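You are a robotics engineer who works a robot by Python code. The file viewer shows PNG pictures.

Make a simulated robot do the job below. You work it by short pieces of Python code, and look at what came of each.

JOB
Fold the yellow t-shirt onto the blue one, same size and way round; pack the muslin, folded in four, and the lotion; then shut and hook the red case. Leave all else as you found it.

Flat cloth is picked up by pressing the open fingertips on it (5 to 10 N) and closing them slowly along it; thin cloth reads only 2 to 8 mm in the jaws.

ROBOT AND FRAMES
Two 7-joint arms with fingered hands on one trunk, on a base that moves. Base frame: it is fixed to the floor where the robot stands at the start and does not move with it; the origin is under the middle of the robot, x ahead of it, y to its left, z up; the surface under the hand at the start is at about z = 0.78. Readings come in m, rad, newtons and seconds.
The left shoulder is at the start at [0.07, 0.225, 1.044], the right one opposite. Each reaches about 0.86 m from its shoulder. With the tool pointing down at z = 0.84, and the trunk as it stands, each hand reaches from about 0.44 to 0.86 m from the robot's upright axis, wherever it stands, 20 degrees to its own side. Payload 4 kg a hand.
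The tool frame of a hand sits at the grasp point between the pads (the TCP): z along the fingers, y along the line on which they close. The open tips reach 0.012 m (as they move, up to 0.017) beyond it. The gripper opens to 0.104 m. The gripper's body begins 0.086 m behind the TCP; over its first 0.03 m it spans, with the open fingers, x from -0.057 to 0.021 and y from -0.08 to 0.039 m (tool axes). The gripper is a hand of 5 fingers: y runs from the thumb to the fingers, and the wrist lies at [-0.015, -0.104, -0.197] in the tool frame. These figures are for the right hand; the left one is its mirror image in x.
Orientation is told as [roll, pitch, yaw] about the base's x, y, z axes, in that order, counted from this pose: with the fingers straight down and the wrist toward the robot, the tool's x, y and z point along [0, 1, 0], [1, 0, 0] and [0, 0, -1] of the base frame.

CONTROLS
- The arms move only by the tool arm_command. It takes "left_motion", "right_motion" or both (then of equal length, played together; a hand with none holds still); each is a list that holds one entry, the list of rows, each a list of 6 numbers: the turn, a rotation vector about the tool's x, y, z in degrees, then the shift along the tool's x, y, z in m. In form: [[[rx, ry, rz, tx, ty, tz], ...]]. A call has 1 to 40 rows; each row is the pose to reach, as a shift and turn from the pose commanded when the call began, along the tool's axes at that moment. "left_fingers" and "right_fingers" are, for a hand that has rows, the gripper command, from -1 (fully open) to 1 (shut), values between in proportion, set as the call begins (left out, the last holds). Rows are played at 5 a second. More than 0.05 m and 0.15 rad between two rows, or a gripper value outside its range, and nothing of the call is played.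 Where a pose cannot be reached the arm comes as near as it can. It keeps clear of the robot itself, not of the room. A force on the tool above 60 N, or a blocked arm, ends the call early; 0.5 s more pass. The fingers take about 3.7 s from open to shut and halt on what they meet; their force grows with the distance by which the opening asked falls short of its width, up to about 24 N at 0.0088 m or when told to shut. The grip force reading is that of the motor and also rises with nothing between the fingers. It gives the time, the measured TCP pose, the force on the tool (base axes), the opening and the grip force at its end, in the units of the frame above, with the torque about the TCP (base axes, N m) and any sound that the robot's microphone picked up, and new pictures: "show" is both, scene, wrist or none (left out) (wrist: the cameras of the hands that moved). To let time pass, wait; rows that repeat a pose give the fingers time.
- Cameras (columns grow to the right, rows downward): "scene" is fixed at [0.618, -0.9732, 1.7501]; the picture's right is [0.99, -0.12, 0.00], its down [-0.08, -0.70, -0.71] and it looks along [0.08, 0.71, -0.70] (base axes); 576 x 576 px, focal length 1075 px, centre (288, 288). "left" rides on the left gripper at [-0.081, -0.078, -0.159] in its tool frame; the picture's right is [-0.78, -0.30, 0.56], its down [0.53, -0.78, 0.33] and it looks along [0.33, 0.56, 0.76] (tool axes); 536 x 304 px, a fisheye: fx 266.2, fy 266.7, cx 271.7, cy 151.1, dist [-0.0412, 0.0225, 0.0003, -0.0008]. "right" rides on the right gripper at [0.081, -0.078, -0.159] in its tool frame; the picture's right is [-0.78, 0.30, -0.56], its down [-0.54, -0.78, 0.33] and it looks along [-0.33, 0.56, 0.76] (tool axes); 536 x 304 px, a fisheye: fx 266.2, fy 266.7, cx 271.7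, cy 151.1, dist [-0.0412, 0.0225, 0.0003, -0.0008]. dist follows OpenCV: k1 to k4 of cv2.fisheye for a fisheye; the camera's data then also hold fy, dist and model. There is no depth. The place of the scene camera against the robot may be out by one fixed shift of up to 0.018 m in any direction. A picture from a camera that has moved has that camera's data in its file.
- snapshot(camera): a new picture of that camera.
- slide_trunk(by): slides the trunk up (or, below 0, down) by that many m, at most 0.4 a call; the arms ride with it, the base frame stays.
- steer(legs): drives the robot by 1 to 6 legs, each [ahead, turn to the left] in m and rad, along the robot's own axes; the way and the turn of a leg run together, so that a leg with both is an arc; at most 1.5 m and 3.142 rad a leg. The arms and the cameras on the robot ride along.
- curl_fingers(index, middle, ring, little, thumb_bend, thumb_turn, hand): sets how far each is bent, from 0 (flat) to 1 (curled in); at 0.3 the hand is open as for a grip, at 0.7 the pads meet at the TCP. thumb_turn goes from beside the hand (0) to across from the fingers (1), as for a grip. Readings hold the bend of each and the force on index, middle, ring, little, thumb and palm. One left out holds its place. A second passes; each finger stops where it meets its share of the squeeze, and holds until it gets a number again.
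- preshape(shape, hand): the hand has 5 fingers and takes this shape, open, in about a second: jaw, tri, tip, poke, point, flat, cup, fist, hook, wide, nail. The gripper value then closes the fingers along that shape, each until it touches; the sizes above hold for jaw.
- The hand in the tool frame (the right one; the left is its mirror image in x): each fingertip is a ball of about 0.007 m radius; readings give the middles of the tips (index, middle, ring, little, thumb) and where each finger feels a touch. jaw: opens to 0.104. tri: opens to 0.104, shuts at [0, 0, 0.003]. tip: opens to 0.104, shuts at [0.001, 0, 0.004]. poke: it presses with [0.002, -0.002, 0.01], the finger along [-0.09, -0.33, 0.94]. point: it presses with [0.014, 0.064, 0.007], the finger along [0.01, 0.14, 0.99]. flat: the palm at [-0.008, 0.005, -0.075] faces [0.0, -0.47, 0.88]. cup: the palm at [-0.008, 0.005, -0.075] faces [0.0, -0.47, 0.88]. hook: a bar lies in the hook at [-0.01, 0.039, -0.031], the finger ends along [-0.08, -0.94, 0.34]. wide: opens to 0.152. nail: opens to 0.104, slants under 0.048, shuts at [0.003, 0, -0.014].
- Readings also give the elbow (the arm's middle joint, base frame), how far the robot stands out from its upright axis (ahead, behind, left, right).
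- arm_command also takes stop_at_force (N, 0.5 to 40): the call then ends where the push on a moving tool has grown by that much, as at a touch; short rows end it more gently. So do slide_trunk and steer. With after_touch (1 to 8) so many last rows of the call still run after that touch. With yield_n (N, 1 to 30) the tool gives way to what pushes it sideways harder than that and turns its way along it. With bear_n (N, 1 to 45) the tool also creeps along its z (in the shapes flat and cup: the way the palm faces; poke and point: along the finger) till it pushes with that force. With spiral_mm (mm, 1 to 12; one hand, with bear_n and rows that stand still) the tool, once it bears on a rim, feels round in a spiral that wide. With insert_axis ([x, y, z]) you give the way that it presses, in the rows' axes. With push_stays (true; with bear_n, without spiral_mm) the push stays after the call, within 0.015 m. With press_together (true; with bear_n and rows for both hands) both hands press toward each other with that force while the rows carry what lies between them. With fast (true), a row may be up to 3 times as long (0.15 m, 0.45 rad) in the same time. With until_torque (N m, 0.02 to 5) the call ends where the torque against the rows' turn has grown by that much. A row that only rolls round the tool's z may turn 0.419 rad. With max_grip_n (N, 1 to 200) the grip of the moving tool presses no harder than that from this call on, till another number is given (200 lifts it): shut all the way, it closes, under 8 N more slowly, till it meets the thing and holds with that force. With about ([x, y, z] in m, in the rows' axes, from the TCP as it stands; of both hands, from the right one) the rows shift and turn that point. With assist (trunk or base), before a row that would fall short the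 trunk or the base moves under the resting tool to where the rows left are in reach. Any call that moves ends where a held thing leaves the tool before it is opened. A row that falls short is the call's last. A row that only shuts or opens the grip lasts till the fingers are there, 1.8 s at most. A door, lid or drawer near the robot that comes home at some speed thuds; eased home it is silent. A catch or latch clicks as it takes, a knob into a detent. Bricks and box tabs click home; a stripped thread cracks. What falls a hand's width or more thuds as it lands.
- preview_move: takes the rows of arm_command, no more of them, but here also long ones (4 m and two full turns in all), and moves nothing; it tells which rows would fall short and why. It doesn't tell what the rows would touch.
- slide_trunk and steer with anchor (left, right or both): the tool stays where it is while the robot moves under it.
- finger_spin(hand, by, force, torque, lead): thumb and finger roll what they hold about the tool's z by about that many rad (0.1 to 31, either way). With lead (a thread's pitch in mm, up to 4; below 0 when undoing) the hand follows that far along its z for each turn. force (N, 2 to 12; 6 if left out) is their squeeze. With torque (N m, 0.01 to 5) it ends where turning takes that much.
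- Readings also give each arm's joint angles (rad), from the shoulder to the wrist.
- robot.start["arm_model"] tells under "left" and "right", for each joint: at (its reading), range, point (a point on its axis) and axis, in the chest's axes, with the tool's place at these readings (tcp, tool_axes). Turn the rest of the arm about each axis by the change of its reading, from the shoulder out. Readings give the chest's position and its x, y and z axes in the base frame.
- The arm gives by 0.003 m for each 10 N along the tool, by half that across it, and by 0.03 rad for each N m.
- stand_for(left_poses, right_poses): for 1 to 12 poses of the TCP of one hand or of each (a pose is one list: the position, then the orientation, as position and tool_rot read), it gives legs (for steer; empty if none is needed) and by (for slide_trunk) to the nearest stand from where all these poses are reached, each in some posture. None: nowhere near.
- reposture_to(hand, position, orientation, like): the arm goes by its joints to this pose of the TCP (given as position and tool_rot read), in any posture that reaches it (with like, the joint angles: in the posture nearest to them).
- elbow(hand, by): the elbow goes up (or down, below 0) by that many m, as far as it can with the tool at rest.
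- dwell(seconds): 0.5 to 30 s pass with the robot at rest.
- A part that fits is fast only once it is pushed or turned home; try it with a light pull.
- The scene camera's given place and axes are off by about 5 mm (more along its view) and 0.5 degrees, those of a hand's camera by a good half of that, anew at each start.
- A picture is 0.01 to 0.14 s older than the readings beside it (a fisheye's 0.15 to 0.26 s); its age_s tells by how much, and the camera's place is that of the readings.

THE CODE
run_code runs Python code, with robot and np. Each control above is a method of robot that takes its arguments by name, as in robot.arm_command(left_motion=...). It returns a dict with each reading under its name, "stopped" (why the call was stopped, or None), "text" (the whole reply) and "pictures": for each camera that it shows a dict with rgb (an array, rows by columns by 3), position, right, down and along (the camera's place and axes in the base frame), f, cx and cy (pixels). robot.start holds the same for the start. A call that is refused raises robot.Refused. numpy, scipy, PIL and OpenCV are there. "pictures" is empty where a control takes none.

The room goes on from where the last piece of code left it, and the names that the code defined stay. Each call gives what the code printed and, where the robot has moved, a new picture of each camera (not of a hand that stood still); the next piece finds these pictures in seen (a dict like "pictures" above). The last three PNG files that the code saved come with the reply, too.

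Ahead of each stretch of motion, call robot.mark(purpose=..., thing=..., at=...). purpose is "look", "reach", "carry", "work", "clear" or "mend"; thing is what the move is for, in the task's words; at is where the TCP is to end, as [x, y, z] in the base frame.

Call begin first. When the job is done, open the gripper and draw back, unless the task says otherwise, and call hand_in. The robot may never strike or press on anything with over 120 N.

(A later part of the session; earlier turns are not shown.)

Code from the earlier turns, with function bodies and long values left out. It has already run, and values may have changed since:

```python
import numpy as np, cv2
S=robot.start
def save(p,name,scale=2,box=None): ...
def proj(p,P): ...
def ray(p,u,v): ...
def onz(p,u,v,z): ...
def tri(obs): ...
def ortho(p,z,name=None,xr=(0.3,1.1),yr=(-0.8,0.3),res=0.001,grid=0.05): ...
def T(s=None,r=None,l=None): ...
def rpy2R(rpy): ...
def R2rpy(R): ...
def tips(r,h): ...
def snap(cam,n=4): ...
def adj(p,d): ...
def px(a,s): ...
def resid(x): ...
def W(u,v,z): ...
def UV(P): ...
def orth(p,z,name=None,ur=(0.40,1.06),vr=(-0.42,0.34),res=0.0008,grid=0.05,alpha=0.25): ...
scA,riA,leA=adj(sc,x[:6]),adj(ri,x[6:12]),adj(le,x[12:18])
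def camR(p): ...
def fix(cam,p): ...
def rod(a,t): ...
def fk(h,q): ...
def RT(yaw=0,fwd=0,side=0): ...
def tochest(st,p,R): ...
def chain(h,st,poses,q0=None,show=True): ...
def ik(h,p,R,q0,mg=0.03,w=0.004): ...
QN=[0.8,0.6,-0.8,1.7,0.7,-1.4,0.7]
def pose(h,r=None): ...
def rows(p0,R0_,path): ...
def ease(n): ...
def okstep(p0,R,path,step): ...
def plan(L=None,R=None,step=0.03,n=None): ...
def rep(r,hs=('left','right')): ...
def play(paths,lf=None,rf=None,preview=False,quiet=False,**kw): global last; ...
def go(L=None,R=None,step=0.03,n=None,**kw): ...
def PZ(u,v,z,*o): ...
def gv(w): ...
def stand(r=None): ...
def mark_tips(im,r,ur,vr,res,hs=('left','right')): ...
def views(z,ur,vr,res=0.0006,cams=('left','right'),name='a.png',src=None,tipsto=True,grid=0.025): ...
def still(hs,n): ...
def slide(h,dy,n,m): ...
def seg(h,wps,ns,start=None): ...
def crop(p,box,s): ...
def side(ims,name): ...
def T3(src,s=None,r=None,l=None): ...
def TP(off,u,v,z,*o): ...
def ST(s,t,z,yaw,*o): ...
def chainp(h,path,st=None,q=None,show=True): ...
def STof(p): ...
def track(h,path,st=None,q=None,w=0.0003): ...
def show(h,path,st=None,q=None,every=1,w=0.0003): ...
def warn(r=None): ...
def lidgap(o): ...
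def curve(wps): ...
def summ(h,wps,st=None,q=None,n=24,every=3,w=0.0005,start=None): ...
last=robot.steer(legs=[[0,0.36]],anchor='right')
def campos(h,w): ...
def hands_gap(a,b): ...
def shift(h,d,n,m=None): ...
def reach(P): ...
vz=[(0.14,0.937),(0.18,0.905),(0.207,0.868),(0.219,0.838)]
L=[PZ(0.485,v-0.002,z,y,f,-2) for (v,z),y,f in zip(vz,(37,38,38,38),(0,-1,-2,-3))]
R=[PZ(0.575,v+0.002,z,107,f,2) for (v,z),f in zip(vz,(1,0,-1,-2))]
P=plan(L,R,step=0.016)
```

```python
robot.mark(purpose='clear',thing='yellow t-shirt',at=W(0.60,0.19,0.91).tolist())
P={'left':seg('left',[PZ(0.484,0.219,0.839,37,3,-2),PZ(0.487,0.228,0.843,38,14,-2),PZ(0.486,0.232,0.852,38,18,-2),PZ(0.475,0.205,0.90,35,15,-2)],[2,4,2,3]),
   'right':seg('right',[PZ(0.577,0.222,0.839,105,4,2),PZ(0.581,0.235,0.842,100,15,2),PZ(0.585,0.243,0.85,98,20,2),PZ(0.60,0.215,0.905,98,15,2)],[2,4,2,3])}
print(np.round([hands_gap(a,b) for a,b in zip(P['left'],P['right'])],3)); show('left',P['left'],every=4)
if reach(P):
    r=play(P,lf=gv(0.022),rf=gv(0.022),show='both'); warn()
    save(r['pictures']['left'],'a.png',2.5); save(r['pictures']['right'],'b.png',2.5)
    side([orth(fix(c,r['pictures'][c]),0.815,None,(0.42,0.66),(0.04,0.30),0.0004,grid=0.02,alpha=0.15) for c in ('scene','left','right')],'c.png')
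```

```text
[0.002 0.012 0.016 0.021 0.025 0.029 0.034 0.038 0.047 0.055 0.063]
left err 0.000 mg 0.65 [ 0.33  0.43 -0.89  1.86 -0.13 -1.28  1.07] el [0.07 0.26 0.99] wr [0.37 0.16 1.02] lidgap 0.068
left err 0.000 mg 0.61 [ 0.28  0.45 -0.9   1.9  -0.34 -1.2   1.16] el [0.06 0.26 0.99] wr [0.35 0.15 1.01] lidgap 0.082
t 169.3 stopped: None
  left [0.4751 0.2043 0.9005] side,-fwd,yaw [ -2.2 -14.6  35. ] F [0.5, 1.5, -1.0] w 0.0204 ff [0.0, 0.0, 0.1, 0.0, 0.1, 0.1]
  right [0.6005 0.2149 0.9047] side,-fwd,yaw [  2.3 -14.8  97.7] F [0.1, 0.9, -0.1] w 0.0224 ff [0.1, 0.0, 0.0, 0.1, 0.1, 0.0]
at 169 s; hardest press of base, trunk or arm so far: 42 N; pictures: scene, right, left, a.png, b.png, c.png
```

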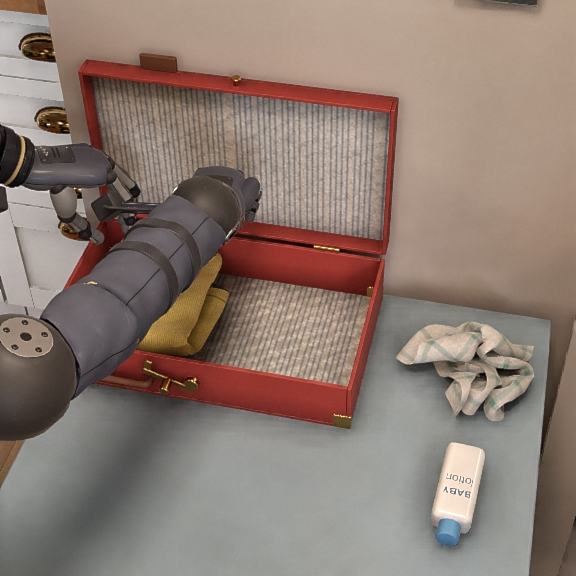

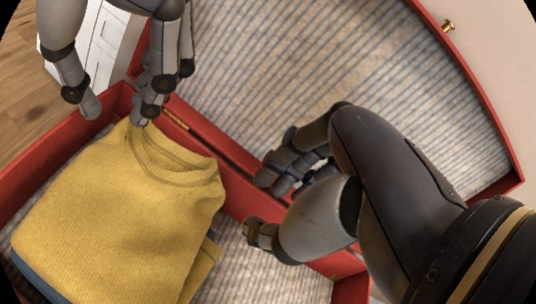

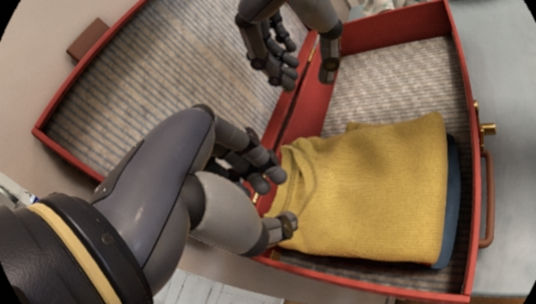

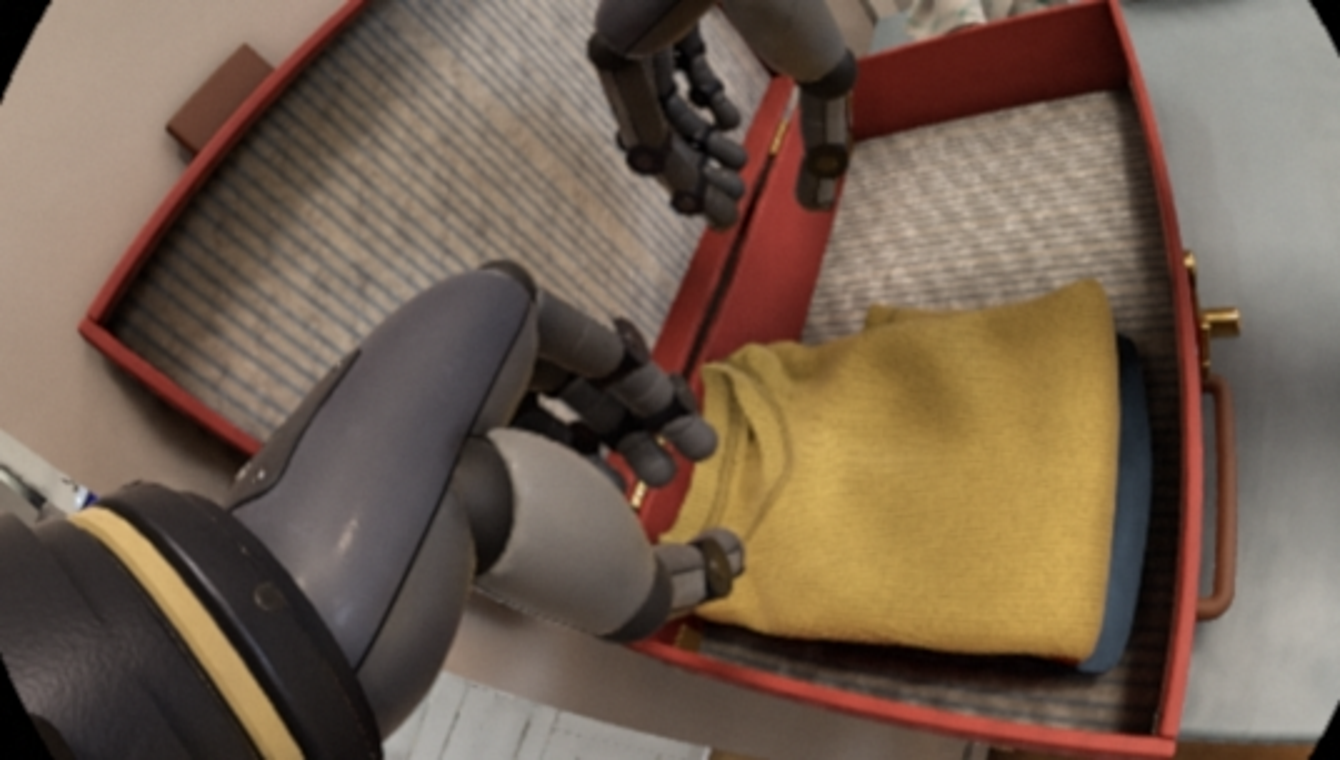

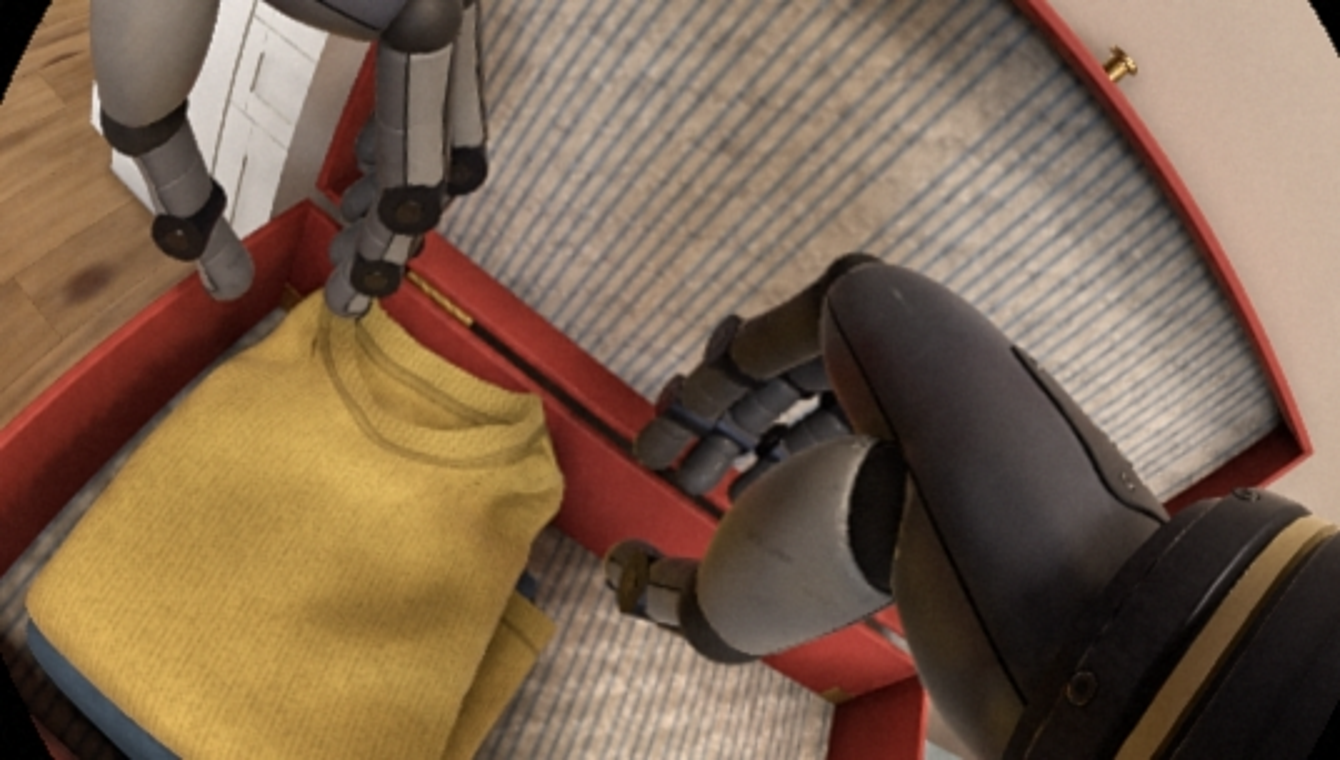

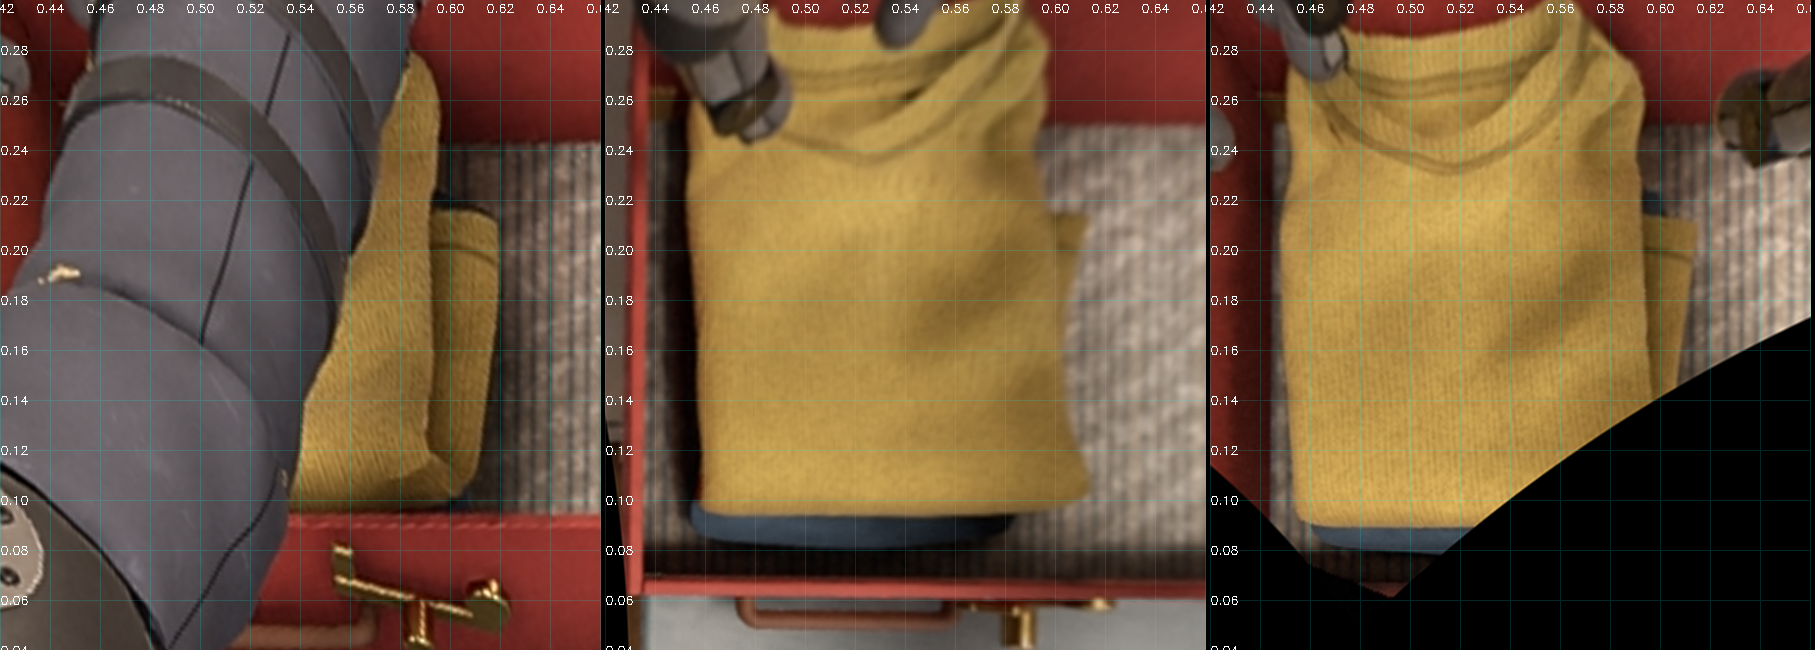

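```python
cur={c:fix(c,r['pictures'][c]) for c in ('scene','left','right')}
print('far collar tip',T3(cur,None,(216,158),(281.5,146)))
print('front neckline seam',T3(cur,None,(172,184),(314,190)))
print('far shoulder',T3(cur,(220,257),(225,194),(300,138)))
print('hem far corner',T3(cur,(229,292),(222,251),(347,123)))
print('near fold corner',T3(cur,None,(11,241),(437,263)))
```

```text
far collar tip (array([0.5582, 0.2705, 0.8517]), array([0.0005, 0.0005]))
front neckline seam (array([0.5376, 0.2613, 0.7806]), array([0.0009, 0.0009]))
far shoulder (array([0.5907, 0.2715, 0.818 ]), array([0.0021, 0.0023, 0.0044]))
hem far corner (array([0.6166, 0.2163, 0.8088]), array([0.0013, 0.003 , 0.002 ]))
near fold corner (array([0.4581, 0.094 , 0.8183]), array([0.0006, 0.0006]))
at 169 s; hardest press of base, trunk or arm so far: 42 N; pictures: none, as the robot has not moved
```

```python
PL=plan([PZ(0.41,0.14,0.905,32,8),PZ(0.33,0.085,0.875,28,0)],None,n=9)['left']
PR=[pose('right')]*2+plan(None,[PZ(0.555,0.208,0.88,93,6),PZ(0.523,0.21,0.85,90,0),PZ(0.521,0.21,0.818,90,0)],n=10)['right']
P={'left':PL+[PL[-1]]*3,'right':PR}
print(np.round([hands_gap(a,b) for a,b in zip(P['left'],P['right'])],3)); show('left',P['left'],every=3)
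if reach(P):
    robot.mark(purpose='work',thing='yellow t-shirt: square it on the blue one',at=W(0.521,0.186,0.818).tolist())
    play(P); warn()
    r=play({'right':shift('right',(0.003,-0.024,0),6)},show='both'); warn()
    save(r['pictures']['right'],'b.png',2.5); save(snap('left',1),'a.png',2.5)
```

```text
[0.073 0.086 0.075 0.065 0.057 0.054 0.056 0.057 0.06  0.053 0.047 0.044]
left err 0.000 mg 0.32 [ 0.27  0.44 -0.95  2.19 -0.22 -1.52  1.02] el [0.06 0.25 0.98] wr [0.31 0.1  1.08] lidgap 0.135
left err 0.000 mg 0.18 [ 0.16  0.44 -1.02  2.33 -0.25 -1.65  1.  ] el [0.03 0.23 0.97] wr [0.26 0.07 1.09] lidgap 0.186
left err 0.000 mg 0.14 [ 0.05  0.48 -1.08  2.37 -0.29 -1.64  1.01] el [-0.01  0.22  0.97] wr [0.23 0.05 1.07] lidgap 0.219
left err 0.000 mg 0.14 [ 0.04  0.47 -1.06  2.37 -0.3  -1.63  1.  ] el [-0.01  0.22  0.97] wr [0.23 0.05 1.07] lidgap 0.219
t 172.3 stopped: None
  left [0.3295 0.0844 0.8743] side,-fwd,yaw [-0.2 -0.2 28.2] F [-2.1, 1.4, -2.4] w 0.0204 ff [0.1, 0.0, 0.0, 0.1, 0.0, 0.1]
  right [0.521  0.2117 0.8236] side,-fwd,yaw [-0.1 -0.2 90.4] F [0.3, -0.4, 11.9] w 0.0227 ff [0.0, 0.0, 0.0, 0.0, 0.0, 0.0]
t 173.9 stopped: None
  right [0.5228 0.1895 0.8236] side,-fwd,yaw [-0.1 -0.5 90.6] F [2.2, 6.7, 8.5] w 0.0225 ff [0.1, 0.0, 0.0, 0.0, 0.1, 0.1]
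at 175 s; hardest press of base, trunk or arm so far: 42 N; pictures: scene, right, left, b.png, a.png
```

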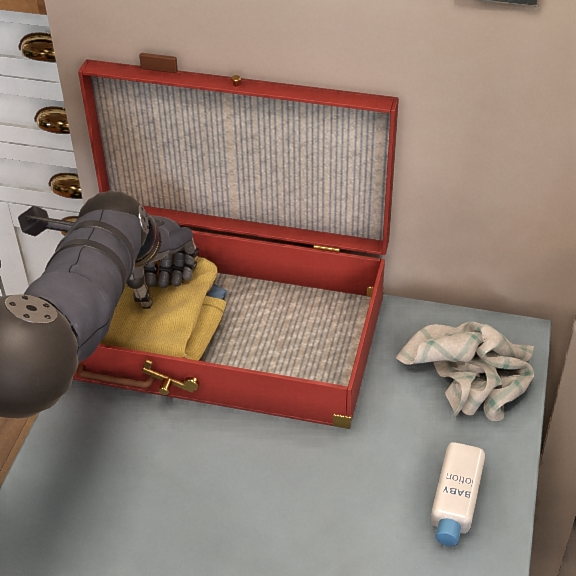

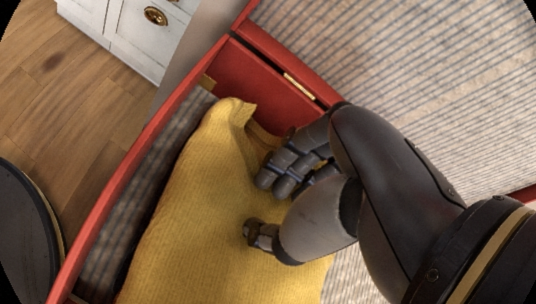

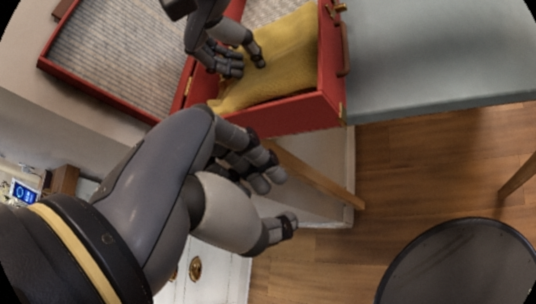

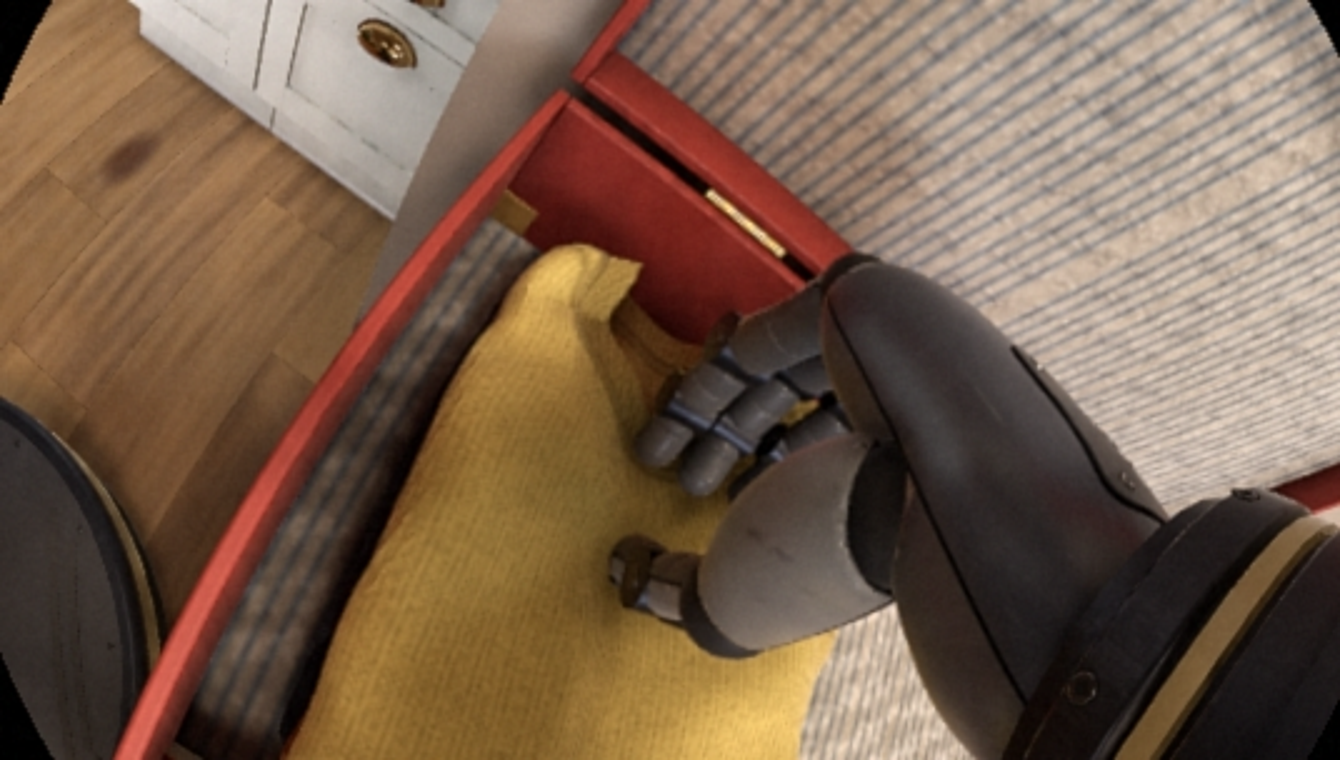

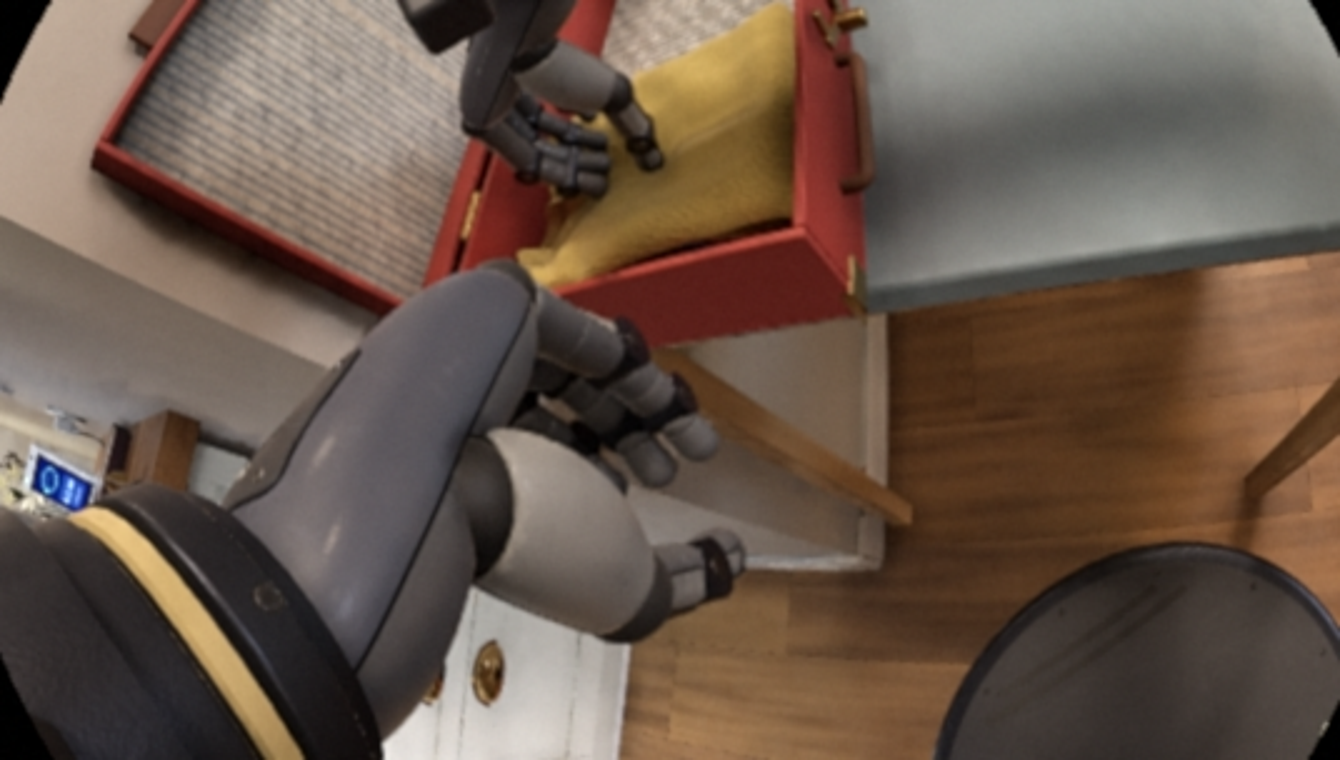

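```python
robot.mark(purpose='clear',thing='yellow t-shirt',at=W(0.66,0.12,0.96).tolist())
r=go(None,[PZ(0.524,0.19,0.87,90,2),PZ(0.58,0.17,0.925,80,6),PZ(0.68,0.12,0.96,62,10)],step=0.03,rf=gv(0.04),show='both'); warn()
cur={c:fix(c,snap(c,3)) for c in ('scene','left','right')}
save(cur['right'],'b.png',2.5); side([crop(cur['scene'],(40,220,260,400),5)],'a.png')
side([orth(cur[c],0.818,None,(0.42,0.66),(0.04,0.30),0.0004,grid=0.02,alpha=0.15) for c in ('scene','right')],'c.png')
```

```text
t 177.1 stopped: None
  right [0.6811 0.1163 0.9553] side,-fwd,yaw [-0.2 -9.5 61.7] F [0.6, 1.5, -0.7] w 0.04 ff [0.0, 0.0, 0.0, 0.1, 0.0, 0.0]
at 177 s; hardest press of base, trunk or arm so far: 42 N; pictures: scene, right, b.png, a.png, c.png
```

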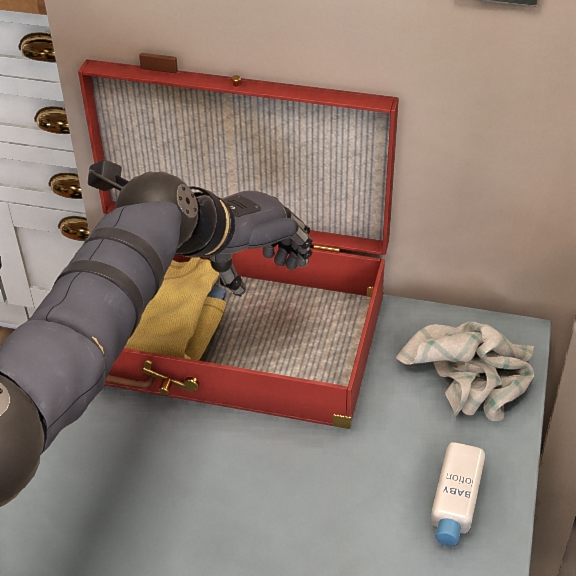

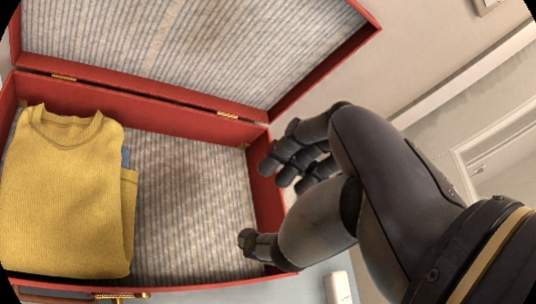

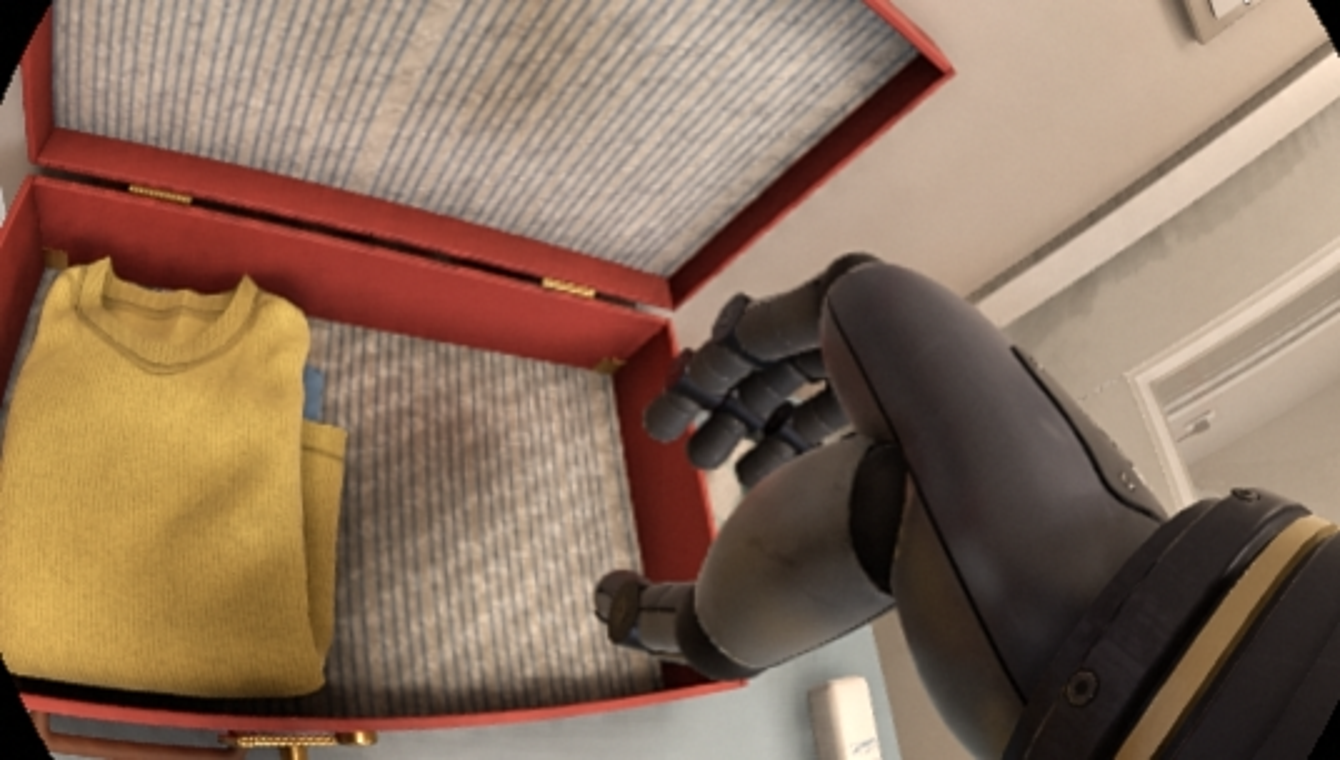

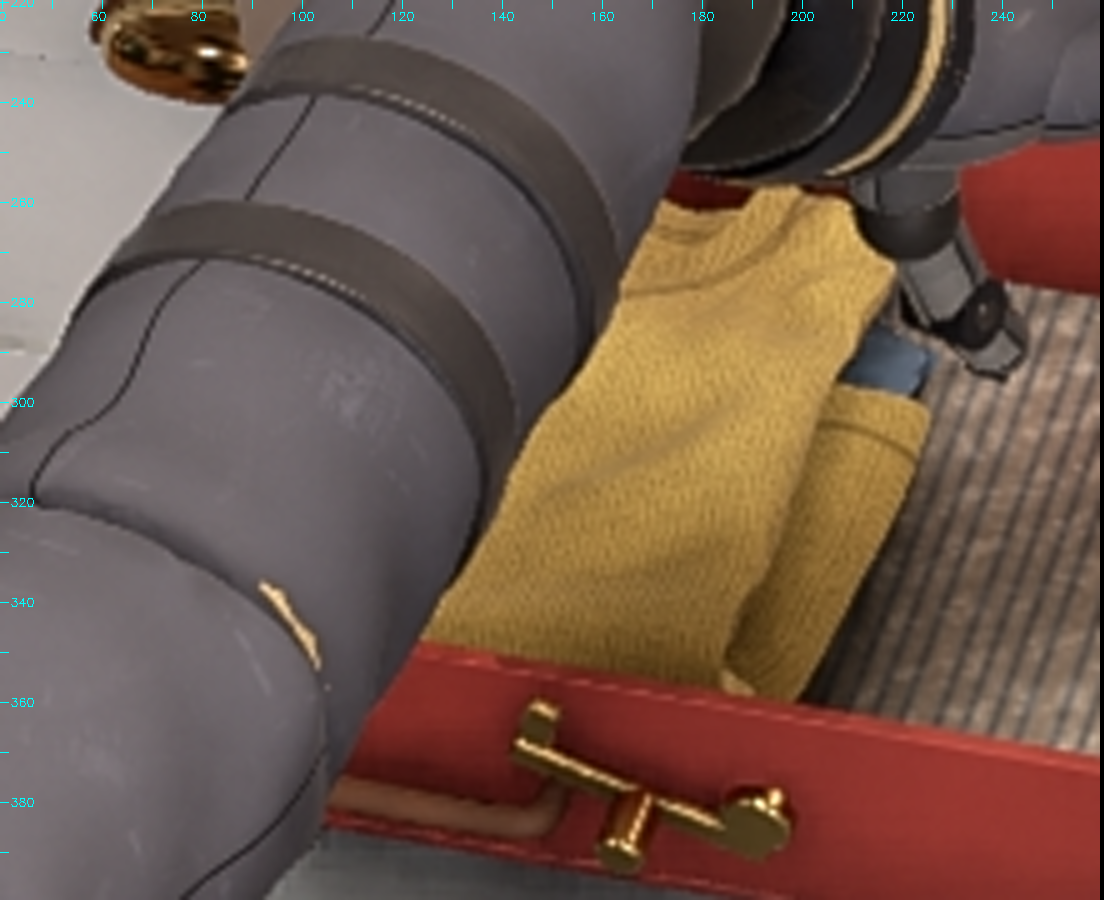

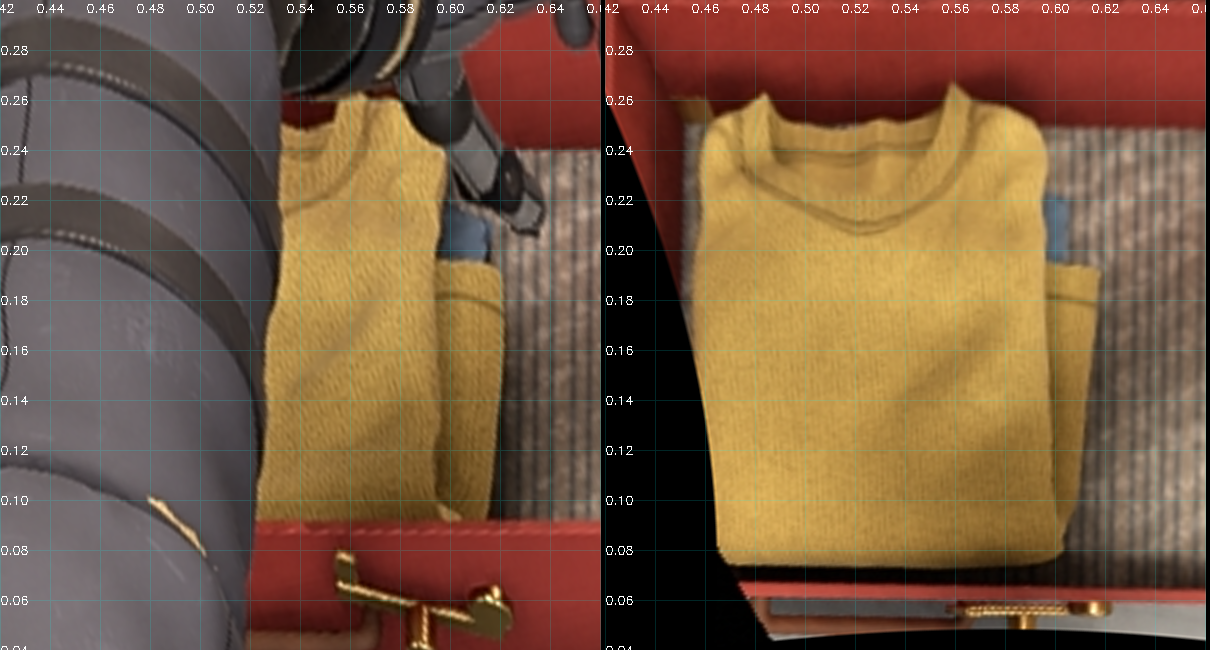

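```python
CAMT={}
for h,p0 in (('right',riA),('left',leA)):
    p,R=pose(h,S); CAMT[h]={k:R.T@p0[k] for k in ('right','down','along')}; CAMT[h]['position']=R.T@(p0['position']-p)
def simcam(h,w):
    q={k:v for k,v in (riA if h=='right' else leA).items()}
    for k in ('right','down','along'): q[k]=w[1]@CAMT[h][k]
    q['position']=w[0]+w[1]@CAMT[h]['position']; return q
heap=np.array([W(0.835,0.175,0.80),W(0.915,0.105,0.79),W(0.995,0.235,0.79),W(0.92,0.25,0.80),W(0.93,0.18,0.82)])
for w in [(0.86,0.04,0.95,25,10),(0.86,0.08,0.93,40,15),(0.88,0.10,0.93,35,20),(0.84,0.10,0.95,30,20),(0.86,0.12,0.92,40,25)]:
    print(w,proj(simcam('right',PZ(*w)),heap).round().tolist())
Rq=[PZ(0.86,0.10,0.93,40,20),PZ(0.84,0.17,0.81,45,15),PZ(0.75,0.0,1.05,30,30),PZ(0.70,-0.25,1.18,10,45),PZ(0.70,-0.29,0.80,10,0),PZ(0.74,-0.16,0.80,105),PZ(0.755,0.05,0.95,105),PZ(0.755,0.21,0.81,100,8),PZ(0.93,0.0,0.81,0,10)]
Lq=[PZ(0.55,-0.05,0.95,0,30),PZ(0.70,-0.02,1.1,-10,45),PZ(0.70,-0.02,0.80,-10,0),PZ(0.63,-0.16,0.80,35),PZ(0.645,0.05,0.95,35),PZ(0.645,0.21,0.81,40,5)]
for st in [(0.19,-0.15,20,1.27),(0.21,-0.17,15,1.25),(0.20,-0.10,20,1.25),(0.18,-0.2,18,1.22)]:
    print(st)
    for h,wq in (('left',Lq),('right',Rq)):
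        T_=track(h,wq,st,QN,w=0.002); print('  ',h,' '.join('(e%.3f m%.2f g%.2f)'%(o[0],o[1],lidgap(o)) for o in T_))
```

```text
(0.86, 0.04, 0.95, 25, 10) [[108.0, 160.0], [185.0, 179.0], [175.0, 89.0], [133.0, 91.0], [168.0, 118.0]]
(0.86, 0.08, 0.93, 40, 15) [[139.0, 177.0], [215.0, 215.0], [216.0, 124.0], [175.0, 116.0], [208.0, 150.0]]
(0.88, 0.1, 0.93, 35, 20) [[121.0, 211.0], [206.0, 242.0], [196.0, 143.0], [153.0, 139.0], [192.0, 174.0]]
(0.84, 0.1, 0.95, 30, 20) [[142.0, 209.0], [216.0, 230.0], [199.0, 141.0], [161.0, 141.0], [200.0, 171.0]]
(0.86, 0.12, 0.92, 40, 25) [[147.0, 223.0], [229.0, 258.0], [217.0, 163.0], [177.0, 156.0], [217.0, 190.0]]
(0.19, -0.15, 20, 1.27)
   left (e0.000 m0.21 g0.13) (e0.000 m0.35 g-0.00) (e0.000 m0.61 g0.03) (e0.000 m0.16 g0.18) (e0.000 m0.15 g-0.01) (e0.000 m0.70 g-0.02)
   right (e0.000 m0.60 g0.24) (e0.000 m0.18 g0.17) (e0.000 m0.45 g0.33) (e0.079 m0.03 g0.51) (e0.000 m0.52 g0.54) (e0.000 m0.59 g0.48) (e0.000 m0.60 g0.27) (e0.036 m0.09 g0.16) (e0.000 m0.40 g0.24)
(0.21, -0.17, 15, 1.25)
   left (e0.000 m0.05 g0.12) (e0.000 m0.18 g-0.02) (e0.000 m0.78 g0.02) (e0.000 m0.27 g0.19) (e0.000 m0.03 g0.08) (e0.000 m0.66 g0.04)
   right (e0.000 m0.46 g0.24) (e0.007 m0.03 g0.18) (e0.000 m0.50 g0.33) (e0.072 m0.03 g0.48) (e0.000 m0.47 g0.54) (e0.000 m0.67 g0.48) (e0.000 m0.49 g0.27) (e0.046 m0.03 g0.17) (e0.000 m0.23 g0.24)
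(0.2, -0.1, 20, 1.25)
   left (e0.000 m0.23 g0.11) (e0.000 m0.33 g-0.03) (e0.000 m0.53 g0.01) (e0.000 m0.04 g0.15) (e0.000 m0.03 g0.07) (e0.000 m0.58 g0.02)
   right (e0.000 m0.75 g0.24) (e0.000 m0.49 g0.17) (e0.000 m0.29 g0.33) (e0.088 m0.03 g0.52) (e0.000 m0.45 g0.52) (e0.000 m0.68 g0.48) (e0.000 m0.65 g0.27) (e0.000 m0.22 g0.14) (e0.000 m0.55 g0.24)
(0.18, -0.2, 18, 1.22)
   left (e0.000 m0.04 g0.13) (e0.000 m0.29 g0.01) (e0.000 m0.76 g0.04) (e0.000 m0.24 g0.19) (e0.000 m0.07 g0.04) (e0.000 m0.67 g0.01)
   right (e0.000 m0.43 g0.24) (e0.022 m0.03 g0.19) (e0.000 m0.60 g0.33) (e0.043 m0.03 g0.50) (e0.000 m0.47 g0.54) (e0.000 m0.97 g0.48) (e0.000 m0.50 g0.27) (e0.060 m0.03 g0.18) (e0.009 m0.10 g0.24)
at 177 s; hardest press of base, trunk or arm so far: 42 N; pictures: none, as the robot has not moved
```

```python
Rq=[PZ(0.86,0.08,0.93,40,15),PZ(0.85,0.175,0.81,50,15),PZ(0.85,0.175,0.81,50,30),PZ(0.915,0.11,0.795,35,15),PZ(0.915,0.11,0.795,35,30),PZ(0.99,0.23,0.80,40,40)]
for zc in (1.275,1.2,1.12,1.05):
    st=stand()[:3]+(zc,); T_=track('right',Rq,st,w=0.002); print(zc,' '.join('(e%.3f m%.2f elz%.2f)'%(o[0],o[1],o[4][2]) for o in T_))
```

```text
1.275 (e0.000 m1.02 elz1.16) (e0.010 m0.10 elz1.12) (e0.002 m0.12 elz1.09) (e0.025 m0.09 elz1.12) (e0.017 m0.09 elz1.09) (e0.127 m0.09 elz1.11)
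1.2 (e0.000 m1.07 elz1.12) (e0.000 m0.60 elz1.06) (e0.000 m0.69 elz1.00) (e0.000 m0.38 elz1.05) (e0.000 m0.60 elz0.99) (e0.092 m0.09 elz1.06)
1.12 (e0.000 m1.10 elz1.07) (e0.000 m0.77 elz1.01) (e0.000 m0.82 elz0.96) (e0.000 m0.73 elz0.99) (e0.000 m0.80 elz0.94) (e0.062 m0.09 elz1.01)
1.05 (e0.000 m1.03 elz1.03) (e0.000 m0.82 elz0.97) (e0.000 m0.89 elz0.92) (e0.000 m0.84 elz0.95) (e0.000 m0.90 elz0.90) (e0.041 m0.09 elz0.97)
at 177 s; hardest press of base, trunk or arm so far: 42 N; pictures: none, as the robot has not moved
```

```python
robot.mark(purpose='reach',thing='muslin',at=W(0.85,0.17,0.81).tolist())
P=plan(None,[PZ(0.78,0.09,0.955,50,13),PZ(0.86,0.08,0.935,40,15)],step=0.03)
if reach(P):
    r=play(P,show='both'); warn()
    cur={c:fix(c,snap(c,5)) for c in ('scene','right')}; m1=cur
    side([crop(cur['right'],(110,80,270,250),6)],'a.png'); side([crop(cur['scene'],(385,305,550,435),6)],'b.png'); side([crop(cur['scene'],(40,220,260,400),5)],'c.png')
```

```text
t 179.0 stopped: None
  right [0.8596 0.08   0.9351] side,-fwd,yaw [  0. -15.  40.] F [0.4, 1.4, 0.1] w 0.04 ff [0.0, 0.0, 0.0, 0.1, 0.0, 0.0]
at 179 s; hardest press of base, trunk or arm so far: 42 N; pictures: scene, right, a.png, b.png, c.png
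```

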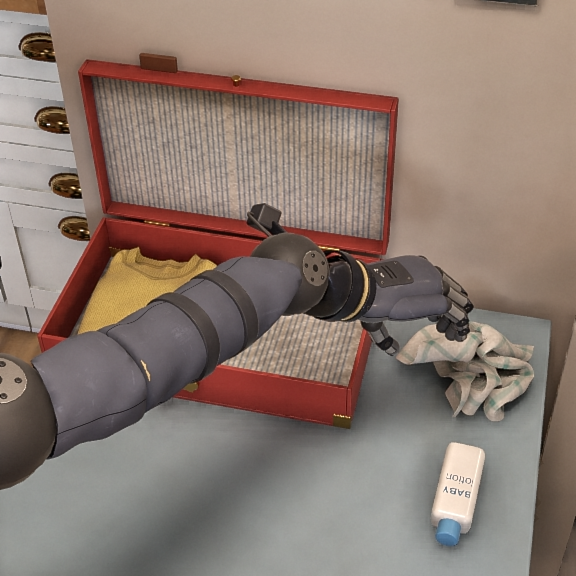

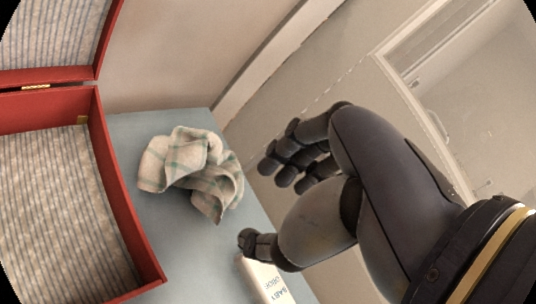

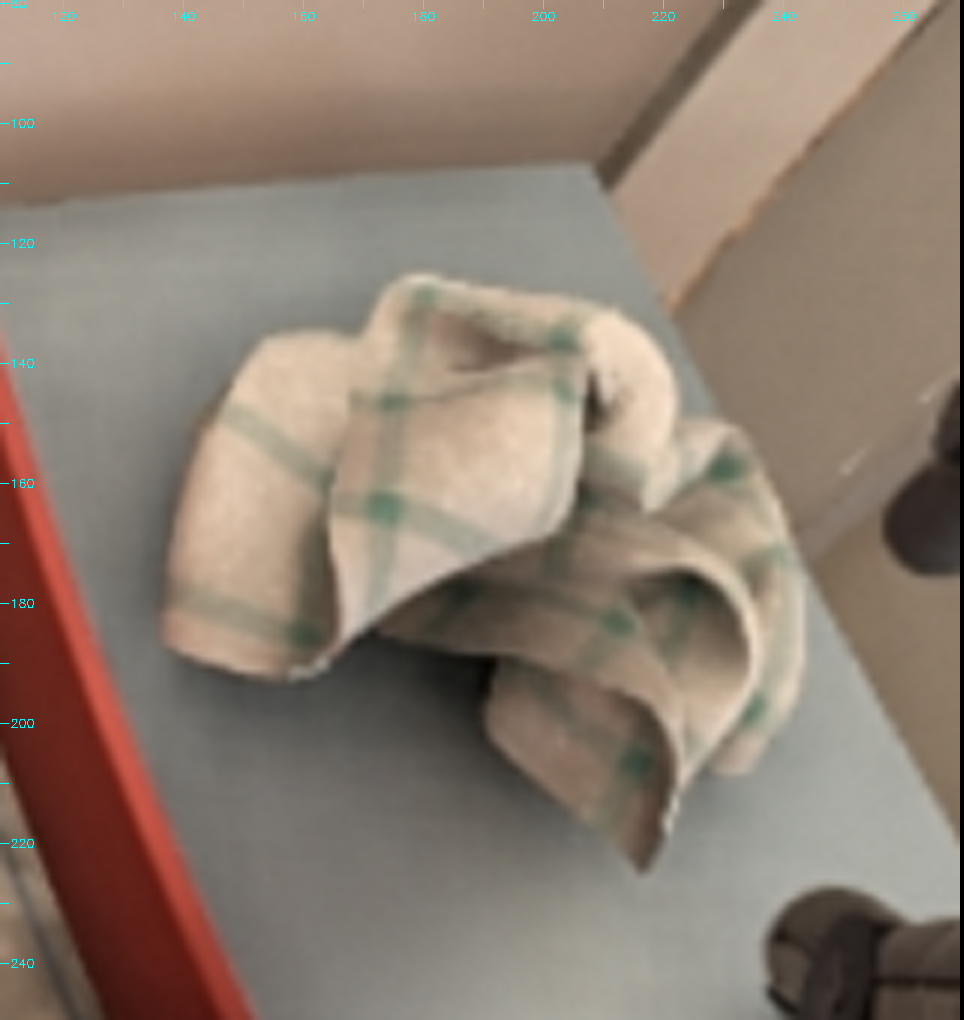

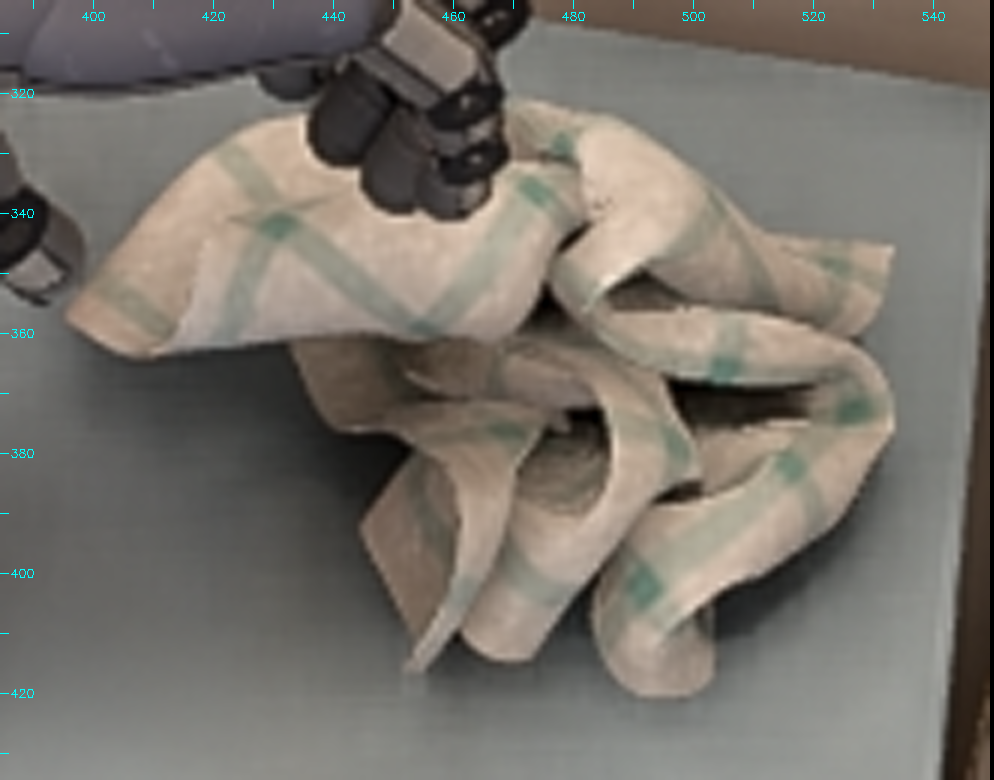

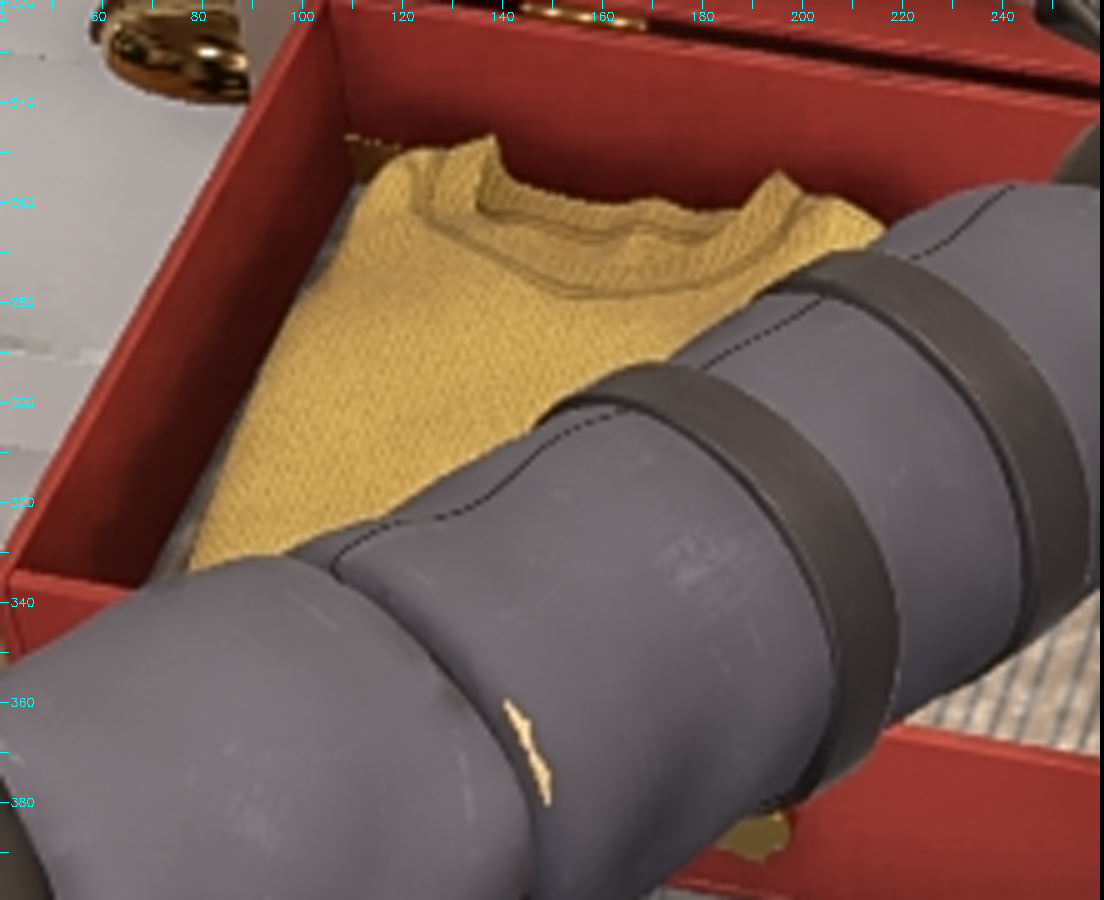

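```python
for nm,s,q in [('A tip',(395.5,357),(137,187)),('A edge low',(410,363),(160,192)),('A line/edge',(401,349),(139,178)),('A 2nd line',(421,329),(147,148)),('cross top',(430.5,342),(175,146)),('cross2',(455,359),(173,164)),('cross3',(473.5,336),(203,145)),('cross4',(478,328.5),(203,136)),
               ('B tip',(454,416),(216.5,224)),('B left',(445,392),(190.5,199)),('B cross',(462,402),(215.5,206.5)),('B upper cross',(468,376),(212.5,183)),('B edge top',(447,376),(196,189))]:
    print(nm,T3(m1,s,q,None))
```

```text
A tip (array([0.8351, 0.1705, 0.7908]), array([0.0013, 0.0013]))
A edge low (array([0.8544, 0.1528, 0.8041]), array([0.0013, 0.0013]))
A line/edge (array([0.8398, 0.1787, 0.7969]), array([0.0018, 0.0018]))
A 2nd line (array([0.8599, 0.2094, 0.8056]), array([0.0007, 0.0007]))
cross top (array([0.8785, 0.1852, 0.8248]), array([0.0092, 0.0092]))
cross2 (array([0.905 , 0.1952, 0.7762]), array([0.002, 0.002]))
cross3 (array([0.9228, 0.1874, 0.8303]), array([0.0013, 0.0013]))
cross4 (array([0.9267, 0.1981, 0.8332]), array([0.0011, 0.0011]))
B tip (array([0.9142, 0.0957, 0.7907]), array([0.0015, 0.0015]))
B left (array([0.9008, 0.1382, 0.7818]), array([0.0002, 0.0002]))
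B cross (array([0.9215, 0.1153, 0.7955]), array([0.0003, 0.0003]))
B upper cross (array([0.9235, 0.142 , 0.811 ]), array([0.0008, 0.0008]))
B edge top (array([0.9001, 0.1423, 0.8053]), array([0.0002, 0.0002]))
at 179 s; hardest press of base, trunk or arm so far: 42 N; pictures: none, as the robot has not moved
```

```python
P=plan(None,[PZ(0.858,0.15,0.937,50,5,-2),PZ(0.856,0.18,0.94,56,0,-4)],step=0.025)
if reach(P):
    play(P,rf=gv(0.029)); warn()
    last=robot.slide_trunk(by=-0.10); rep(last); warn()
    cur={c:fix(c,snap(c,3)) for c in ('scene','right')}
    save(cur['right'],'a.png',3,(100,80,420,304)); side([crop(cur['scene'],(340,230,560,435),4)],'b.png')
    side([mark_tips(orth(cur['right'],0.80,None,(0.78,0.98),(0.08,0.28),0.0003,grid=0.02,alpha=0.15),last,(0.78,0.98),(0.08,0.28),0.0003,('right',))],'c.png')
```

```text
right hand would fall short: row 5 (row 5: the arm is stretched; short by 0.006 m and 0.035 rad; the last pose is in reach with the trunk moved by -0.05 m; with assist the robot looks for a place from which the rows are in reach)
right fingertips at the last pose, as now bent (base frame): [[0.885, -0.103, 0.936], [0.895, -0.117, 0.937], [0.905, -0.13, 0.942], [0.915, -0.139, 0.955], [0.843, -0.141, 0.937]]
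at 179 s; hardest press of base, trunk or arm so far: 42 N; pictures: scene
```

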